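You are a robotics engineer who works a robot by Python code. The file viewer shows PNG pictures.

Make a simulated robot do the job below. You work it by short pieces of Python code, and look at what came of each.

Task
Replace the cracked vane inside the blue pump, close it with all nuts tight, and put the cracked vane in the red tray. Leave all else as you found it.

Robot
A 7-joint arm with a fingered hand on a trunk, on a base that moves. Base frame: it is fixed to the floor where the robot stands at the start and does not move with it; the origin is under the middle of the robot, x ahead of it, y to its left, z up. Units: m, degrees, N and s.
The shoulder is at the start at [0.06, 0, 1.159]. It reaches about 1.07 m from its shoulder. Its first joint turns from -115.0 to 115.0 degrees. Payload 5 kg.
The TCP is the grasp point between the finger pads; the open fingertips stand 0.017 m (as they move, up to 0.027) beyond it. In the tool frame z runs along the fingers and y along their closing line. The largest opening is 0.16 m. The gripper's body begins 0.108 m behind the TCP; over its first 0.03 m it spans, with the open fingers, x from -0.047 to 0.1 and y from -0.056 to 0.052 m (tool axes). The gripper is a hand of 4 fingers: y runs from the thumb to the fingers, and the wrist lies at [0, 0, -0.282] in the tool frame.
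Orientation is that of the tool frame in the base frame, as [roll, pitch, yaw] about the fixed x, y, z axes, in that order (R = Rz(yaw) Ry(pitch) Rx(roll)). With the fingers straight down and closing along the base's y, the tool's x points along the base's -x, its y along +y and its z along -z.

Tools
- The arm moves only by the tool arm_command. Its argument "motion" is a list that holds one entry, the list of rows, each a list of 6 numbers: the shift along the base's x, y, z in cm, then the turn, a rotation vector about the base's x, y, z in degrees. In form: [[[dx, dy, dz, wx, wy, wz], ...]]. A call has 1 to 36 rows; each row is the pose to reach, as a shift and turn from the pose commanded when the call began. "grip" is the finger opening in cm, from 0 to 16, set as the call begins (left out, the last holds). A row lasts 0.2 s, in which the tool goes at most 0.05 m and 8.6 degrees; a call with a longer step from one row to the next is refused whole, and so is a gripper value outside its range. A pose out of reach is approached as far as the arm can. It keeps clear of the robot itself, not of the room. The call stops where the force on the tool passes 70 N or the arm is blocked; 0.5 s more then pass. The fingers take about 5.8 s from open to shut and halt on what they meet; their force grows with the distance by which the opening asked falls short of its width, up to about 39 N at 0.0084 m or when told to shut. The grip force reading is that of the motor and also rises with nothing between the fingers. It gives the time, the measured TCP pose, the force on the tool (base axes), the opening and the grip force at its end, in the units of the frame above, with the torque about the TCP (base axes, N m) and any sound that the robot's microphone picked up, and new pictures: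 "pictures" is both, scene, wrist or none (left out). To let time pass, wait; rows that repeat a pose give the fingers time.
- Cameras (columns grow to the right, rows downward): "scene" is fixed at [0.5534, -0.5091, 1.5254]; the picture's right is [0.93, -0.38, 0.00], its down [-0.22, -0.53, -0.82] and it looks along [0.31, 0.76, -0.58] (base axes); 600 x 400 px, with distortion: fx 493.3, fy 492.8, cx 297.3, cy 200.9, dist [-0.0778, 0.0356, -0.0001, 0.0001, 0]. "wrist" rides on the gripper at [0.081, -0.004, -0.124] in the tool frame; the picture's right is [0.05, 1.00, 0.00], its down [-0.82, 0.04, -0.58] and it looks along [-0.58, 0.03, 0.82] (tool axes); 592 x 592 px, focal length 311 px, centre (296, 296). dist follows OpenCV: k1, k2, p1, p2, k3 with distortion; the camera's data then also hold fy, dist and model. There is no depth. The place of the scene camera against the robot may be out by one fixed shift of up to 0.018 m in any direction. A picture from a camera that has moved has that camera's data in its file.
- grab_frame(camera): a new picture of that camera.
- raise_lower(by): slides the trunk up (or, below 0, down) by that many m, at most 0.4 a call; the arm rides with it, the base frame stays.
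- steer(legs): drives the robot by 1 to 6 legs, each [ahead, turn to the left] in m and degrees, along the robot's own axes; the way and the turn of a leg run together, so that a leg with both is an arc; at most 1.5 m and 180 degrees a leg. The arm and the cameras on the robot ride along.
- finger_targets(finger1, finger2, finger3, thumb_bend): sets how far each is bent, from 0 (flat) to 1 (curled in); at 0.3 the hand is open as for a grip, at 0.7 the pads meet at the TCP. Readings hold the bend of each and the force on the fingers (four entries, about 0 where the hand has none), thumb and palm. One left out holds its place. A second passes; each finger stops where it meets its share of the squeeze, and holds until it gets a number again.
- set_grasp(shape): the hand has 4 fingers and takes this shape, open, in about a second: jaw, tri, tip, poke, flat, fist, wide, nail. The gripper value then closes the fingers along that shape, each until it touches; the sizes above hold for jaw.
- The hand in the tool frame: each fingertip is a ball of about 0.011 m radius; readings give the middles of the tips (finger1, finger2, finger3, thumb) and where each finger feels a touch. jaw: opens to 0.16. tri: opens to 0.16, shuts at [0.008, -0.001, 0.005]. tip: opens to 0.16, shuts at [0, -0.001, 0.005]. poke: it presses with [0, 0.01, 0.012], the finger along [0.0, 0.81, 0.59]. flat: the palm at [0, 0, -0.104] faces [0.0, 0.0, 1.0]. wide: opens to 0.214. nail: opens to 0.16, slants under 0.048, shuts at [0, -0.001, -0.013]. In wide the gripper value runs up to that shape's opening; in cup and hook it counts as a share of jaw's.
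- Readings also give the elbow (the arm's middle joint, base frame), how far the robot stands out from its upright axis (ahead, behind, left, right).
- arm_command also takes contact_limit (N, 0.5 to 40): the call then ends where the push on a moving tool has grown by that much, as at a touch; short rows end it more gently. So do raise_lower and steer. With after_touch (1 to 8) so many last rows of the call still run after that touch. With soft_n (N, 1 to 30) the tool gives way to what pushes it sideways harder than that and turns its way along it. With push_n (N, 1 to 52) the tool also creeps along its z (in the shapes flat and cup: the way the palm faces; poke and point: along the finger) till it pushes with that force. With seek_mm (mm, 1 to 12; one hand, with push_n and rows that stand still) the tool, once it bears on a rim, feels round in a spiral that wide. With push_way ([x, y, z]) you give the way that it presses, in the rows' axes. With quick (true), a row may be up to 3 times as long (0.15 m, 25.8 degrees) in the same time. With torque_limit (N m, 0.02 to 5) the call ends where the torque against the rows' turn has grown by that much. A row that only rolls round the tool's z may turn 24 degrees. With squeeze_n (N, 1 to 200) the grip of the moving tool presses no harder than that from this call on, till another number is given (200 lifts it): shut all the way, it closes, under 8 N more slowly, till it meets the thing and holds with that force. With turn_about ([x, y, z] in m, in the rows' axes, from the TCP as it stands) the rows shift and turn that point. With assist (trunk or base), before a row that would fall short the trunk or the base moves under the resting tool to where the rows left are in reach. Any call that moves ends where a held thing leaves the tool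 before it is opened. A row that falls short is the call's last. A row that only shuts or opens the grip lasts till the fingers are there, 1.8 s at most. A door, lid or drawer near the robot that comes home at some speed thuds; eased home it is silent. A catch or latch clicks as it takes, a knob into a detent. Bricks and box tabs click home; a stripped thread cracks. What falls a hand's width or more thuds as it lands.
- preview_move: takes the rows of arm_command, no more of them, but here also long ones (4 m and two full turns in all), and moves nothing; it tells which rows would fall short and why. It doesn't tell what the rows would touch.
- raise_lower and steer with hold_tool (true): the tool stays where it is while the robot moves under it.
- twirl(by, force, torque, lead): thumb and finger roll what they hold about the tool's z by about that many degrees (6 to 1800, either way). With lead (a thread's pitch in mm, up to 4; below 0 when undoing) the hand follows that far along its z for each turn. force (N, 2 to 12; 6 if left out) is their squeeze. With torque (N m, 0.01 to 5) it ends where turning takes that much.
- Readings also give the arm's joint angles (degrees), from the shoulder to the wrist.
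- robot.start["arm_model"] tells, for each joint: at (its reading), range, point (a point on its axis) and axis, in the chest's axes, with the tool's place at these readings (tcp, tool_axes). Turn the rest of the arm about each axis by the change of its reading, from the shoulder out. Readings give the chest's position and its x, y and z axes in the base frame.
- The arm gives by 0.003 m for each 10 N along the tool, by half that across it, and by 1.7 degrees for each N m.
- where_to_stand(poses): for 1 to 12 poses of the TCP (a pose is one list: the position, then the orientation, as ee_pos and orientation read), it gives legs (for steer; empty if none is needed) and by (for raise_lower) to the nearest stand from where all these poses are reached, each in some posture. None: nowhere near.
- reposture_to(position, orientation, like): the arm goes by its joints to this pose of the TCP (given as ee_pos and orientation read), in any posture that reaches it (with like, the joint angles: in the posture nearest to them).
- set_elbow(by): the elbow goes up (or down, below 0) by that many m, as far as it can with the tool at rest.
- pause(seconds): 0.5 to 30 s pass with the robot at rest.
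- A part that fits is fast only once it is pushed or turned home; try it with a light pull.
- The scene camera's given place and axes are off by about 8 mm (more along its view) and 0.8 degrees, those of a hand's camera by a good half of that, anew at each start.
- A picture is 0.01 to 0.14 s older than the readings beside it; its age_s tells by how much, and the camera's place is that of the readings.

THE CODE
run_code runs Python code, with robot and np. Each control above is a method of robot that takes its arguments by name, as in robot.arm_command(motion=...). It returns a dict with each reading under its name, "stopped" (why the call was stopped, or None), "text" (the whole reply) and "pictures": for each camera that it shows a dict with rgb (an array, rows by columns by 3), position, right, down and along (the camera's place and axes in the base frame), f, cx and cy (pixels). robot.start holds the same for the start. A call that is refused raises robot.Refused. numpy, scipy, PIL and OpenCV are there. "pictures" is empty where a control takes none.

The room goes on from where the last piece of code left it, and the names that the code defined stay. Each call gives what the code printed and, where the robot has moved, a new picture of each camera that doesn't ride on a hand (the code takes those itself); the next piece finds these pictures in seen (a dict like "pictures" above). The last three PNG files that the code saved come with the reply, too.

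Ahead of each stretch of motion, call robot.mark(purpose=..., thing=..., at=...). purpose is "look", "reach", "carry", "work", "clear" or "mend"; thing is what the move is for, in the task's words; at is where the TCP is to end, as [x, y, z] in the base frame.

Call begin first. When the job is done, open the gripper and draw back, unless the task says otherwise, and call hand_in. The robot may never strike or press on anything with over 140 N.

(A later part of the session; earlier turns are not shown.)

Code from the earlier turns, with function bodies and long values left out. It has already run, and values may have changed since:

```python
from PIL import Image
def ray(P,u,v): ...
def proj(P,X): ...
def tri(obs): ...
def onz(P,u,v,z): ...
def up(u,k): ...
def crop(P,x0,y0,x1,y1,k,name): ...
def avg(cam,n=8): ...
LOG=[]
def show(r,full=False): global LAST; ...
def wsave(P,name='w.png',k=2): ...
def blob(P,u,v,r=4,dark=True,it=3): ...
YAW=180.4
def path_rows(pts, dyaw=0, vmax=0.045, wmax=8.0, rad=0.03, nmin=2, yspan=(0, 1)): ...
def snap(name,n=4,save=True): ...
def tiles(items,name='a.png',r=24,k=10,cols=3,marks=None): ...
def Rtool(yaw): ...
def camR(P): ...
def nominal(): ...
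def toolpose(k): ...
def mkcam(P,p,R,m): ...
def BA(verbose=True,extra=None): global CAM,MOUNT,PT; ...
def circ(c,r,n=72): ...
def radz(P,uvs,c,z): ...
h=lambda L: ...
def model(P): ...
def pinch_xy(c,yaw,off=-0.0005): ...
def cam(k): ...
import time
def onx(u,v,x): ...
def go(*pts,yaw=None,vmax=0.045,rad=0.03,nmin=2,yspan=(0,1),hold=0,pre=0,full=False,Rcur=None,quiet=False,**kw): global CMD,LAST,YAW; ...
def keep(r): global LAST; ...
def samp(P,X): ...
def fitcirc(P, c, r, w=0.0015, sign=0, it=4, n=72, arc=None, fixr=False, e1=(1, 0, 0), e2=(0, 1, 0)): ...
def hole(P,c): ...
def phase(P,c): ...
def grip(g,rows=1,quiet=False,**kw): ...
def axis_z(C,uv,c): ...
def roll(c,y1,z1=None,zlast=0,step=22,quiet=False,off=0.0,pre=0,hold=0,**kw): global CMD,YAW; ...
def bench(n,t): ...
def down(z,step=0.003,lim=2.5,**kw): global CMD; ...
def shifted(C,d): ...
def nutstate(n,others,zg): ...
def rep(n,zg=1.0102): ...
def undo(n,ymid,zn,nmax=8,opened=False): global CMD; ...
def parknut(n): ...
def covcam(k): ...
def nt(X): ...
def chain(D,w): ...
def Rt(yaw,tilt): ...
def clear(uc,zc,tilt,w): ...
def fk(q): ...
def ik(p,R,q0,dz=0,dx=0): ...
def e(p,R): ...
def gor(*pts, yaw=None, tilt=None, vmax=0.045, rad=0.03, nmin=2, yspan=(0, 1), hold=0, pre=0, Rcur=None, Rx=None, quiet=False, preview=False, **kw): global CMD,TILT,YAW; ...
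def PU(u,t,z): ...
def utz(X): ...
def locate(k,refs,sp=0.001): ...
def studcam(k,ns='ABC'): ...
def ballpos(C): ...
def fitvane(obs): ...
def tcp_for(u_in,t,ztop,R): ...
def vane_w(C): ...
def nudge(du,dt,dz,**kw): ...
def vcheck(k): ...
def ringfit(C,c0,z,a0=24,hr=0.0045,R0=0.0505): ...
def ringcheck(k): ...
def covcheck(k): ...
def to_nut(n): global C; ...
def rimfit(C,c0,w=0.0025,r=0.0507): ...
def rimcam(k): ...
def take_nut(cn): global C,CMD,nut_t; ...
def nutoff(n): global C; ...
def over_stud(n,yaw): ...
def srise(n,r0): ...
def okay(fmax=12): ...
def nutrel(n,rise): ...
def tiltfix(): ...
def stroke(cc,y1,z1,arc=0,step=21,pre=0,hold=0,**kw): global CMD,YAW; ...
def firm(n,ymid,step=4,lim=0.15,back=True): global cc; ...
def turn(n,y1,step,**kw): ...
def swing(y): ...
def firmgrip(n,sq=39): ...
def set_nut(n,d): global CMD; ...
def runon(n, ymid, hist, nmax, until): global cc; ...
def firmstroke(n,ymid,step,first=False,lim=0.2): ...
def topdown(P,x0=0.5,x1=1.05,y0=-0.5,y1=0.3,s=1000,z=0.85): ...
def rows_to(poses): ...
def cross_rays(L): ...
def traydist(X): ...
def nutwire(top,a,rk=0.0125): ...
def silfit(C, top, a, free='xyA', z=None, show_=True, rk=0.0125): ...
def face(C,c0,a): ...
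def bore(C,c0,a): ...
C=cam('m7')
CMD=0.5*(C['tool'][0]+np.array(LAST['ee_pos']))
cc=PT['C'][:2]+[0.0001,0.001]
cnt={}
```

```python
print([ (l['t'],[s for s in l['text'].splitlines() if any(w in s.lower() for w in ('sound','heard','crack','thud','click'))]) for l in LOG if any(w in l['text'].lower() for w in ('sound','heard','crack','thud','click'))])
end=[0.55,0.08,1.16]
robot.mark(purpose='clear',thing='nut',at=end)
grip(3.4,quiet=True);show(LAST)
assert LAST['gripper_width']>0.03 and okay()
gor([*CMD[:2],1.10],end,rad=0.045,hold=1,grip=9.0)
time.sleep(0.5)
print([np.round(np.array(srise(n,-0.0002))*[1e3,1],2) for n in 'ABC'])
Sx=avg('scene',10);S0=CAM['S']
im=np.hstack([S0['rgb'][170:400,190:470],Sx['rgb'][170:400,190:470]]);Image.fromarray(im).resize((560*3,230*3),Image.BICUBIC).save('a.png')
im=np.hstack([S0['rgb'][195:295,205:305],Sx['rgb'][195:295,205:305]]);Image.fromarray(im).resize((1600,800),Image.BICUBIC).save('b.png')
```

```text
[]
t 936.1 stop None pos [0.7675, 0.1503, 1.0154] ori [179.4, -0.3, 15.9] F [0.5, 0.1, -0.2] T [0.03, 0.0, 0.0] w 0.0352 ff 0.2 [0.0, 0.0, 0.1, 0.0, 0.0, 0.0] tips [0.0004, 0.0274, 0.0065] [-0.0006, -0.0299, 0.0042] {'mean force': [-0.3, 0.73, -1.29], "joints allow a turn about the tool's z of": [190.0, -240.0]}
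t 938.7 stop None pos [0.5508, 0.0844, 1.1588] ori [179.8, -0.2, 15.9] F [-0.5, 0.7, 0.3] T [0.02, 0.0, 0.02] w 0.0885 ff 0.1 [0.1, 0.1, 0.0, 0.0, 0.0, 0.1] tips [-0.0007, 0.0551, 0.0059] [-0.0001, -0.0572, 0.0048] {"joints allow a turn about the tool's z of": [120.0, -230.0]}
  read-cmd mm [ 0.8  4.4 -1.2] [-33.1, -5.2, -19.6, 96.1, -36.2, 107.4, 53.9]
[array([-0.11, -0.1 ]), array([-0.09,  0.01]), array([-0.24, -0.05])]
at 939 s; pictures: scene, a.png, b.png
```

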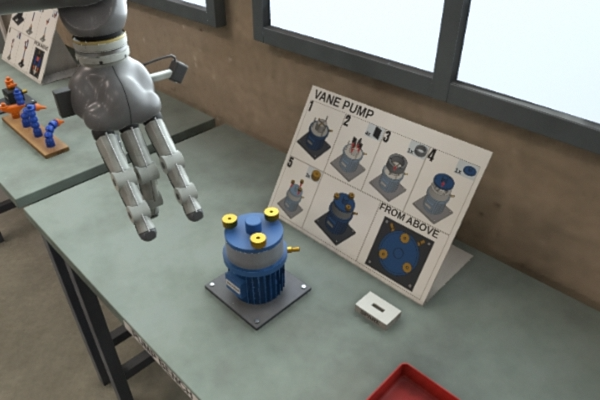

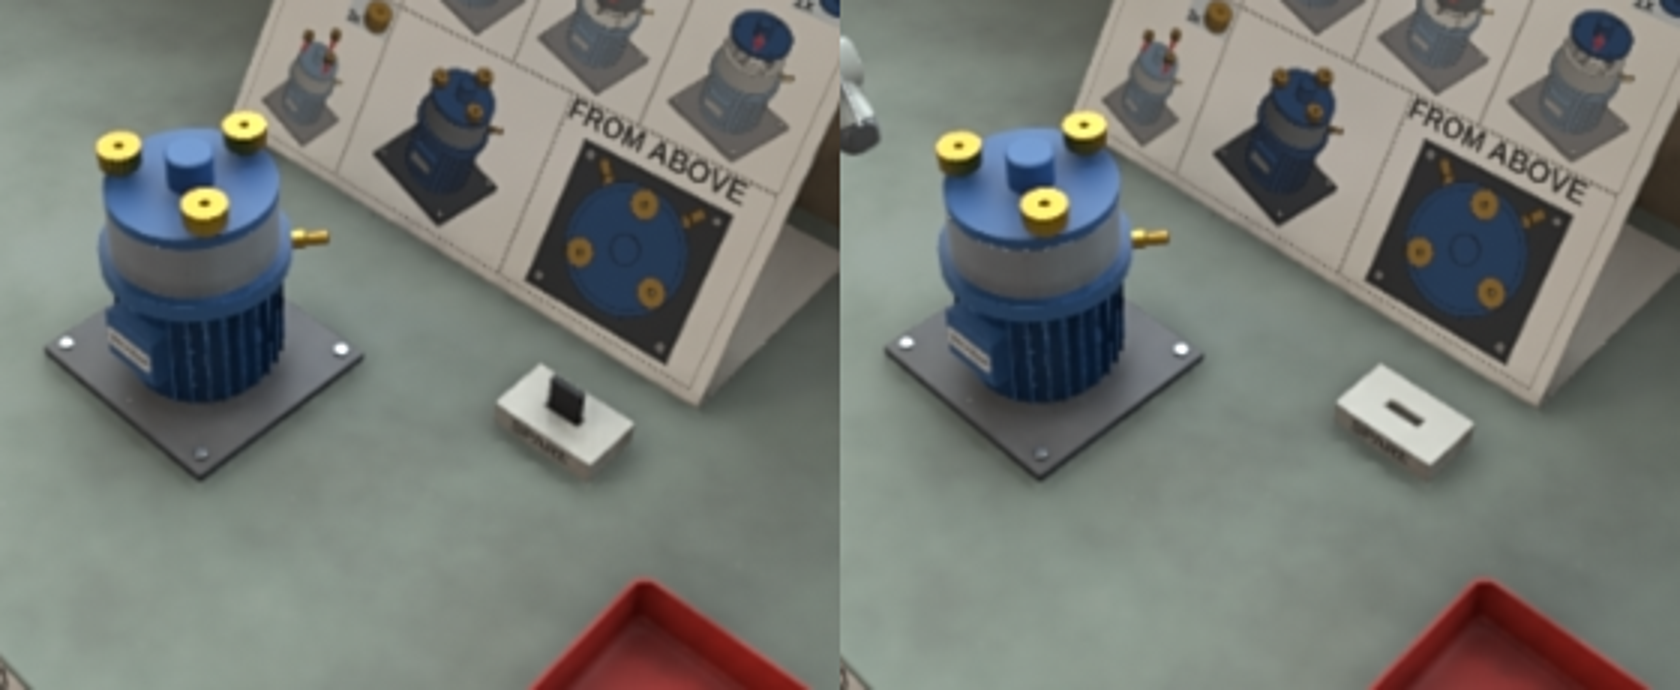

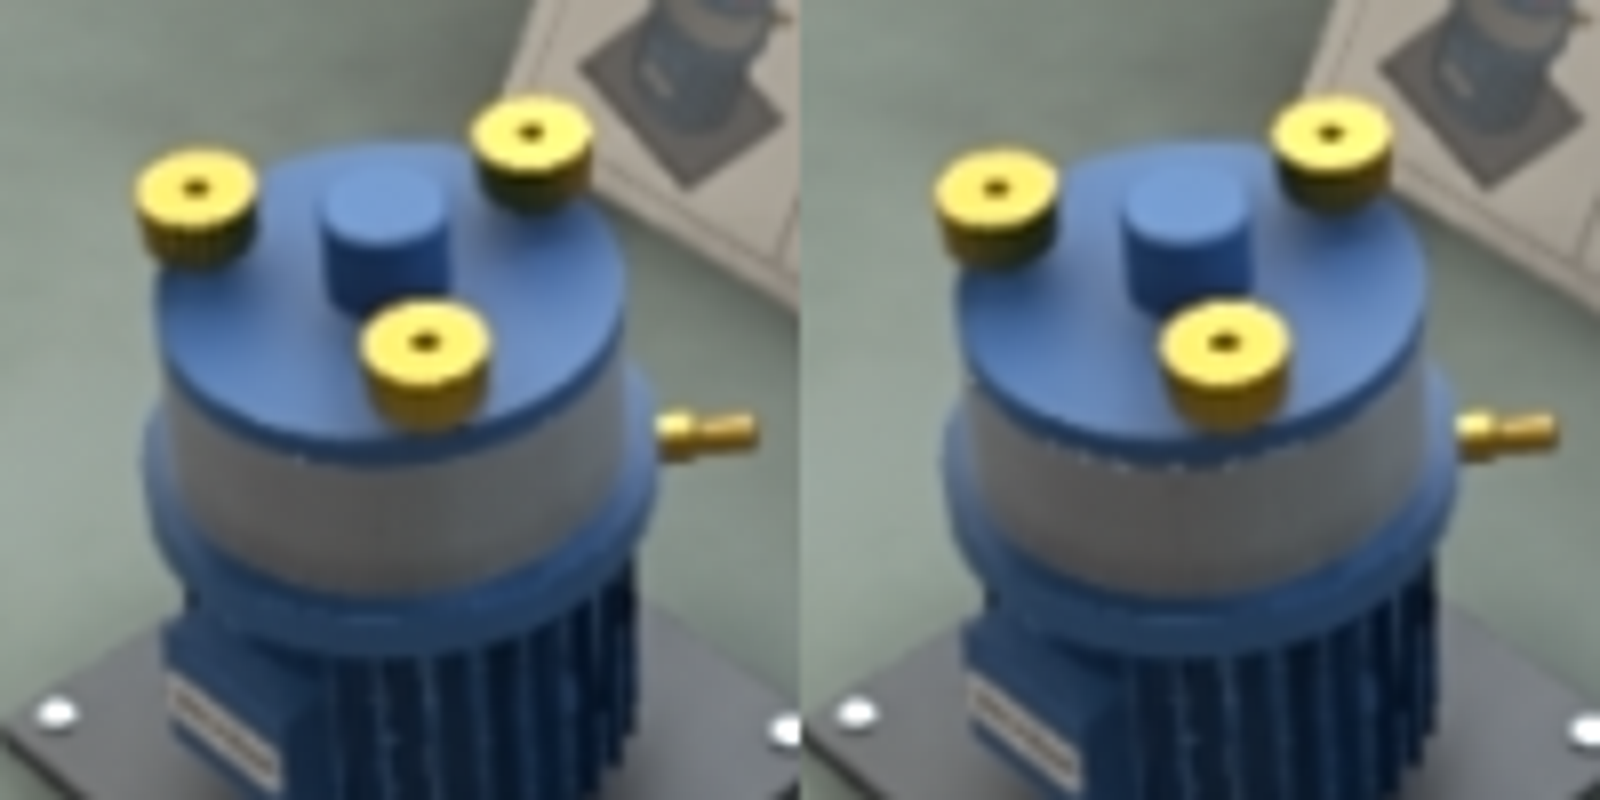

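Request:
hand_in()

```text
Handed in.
```

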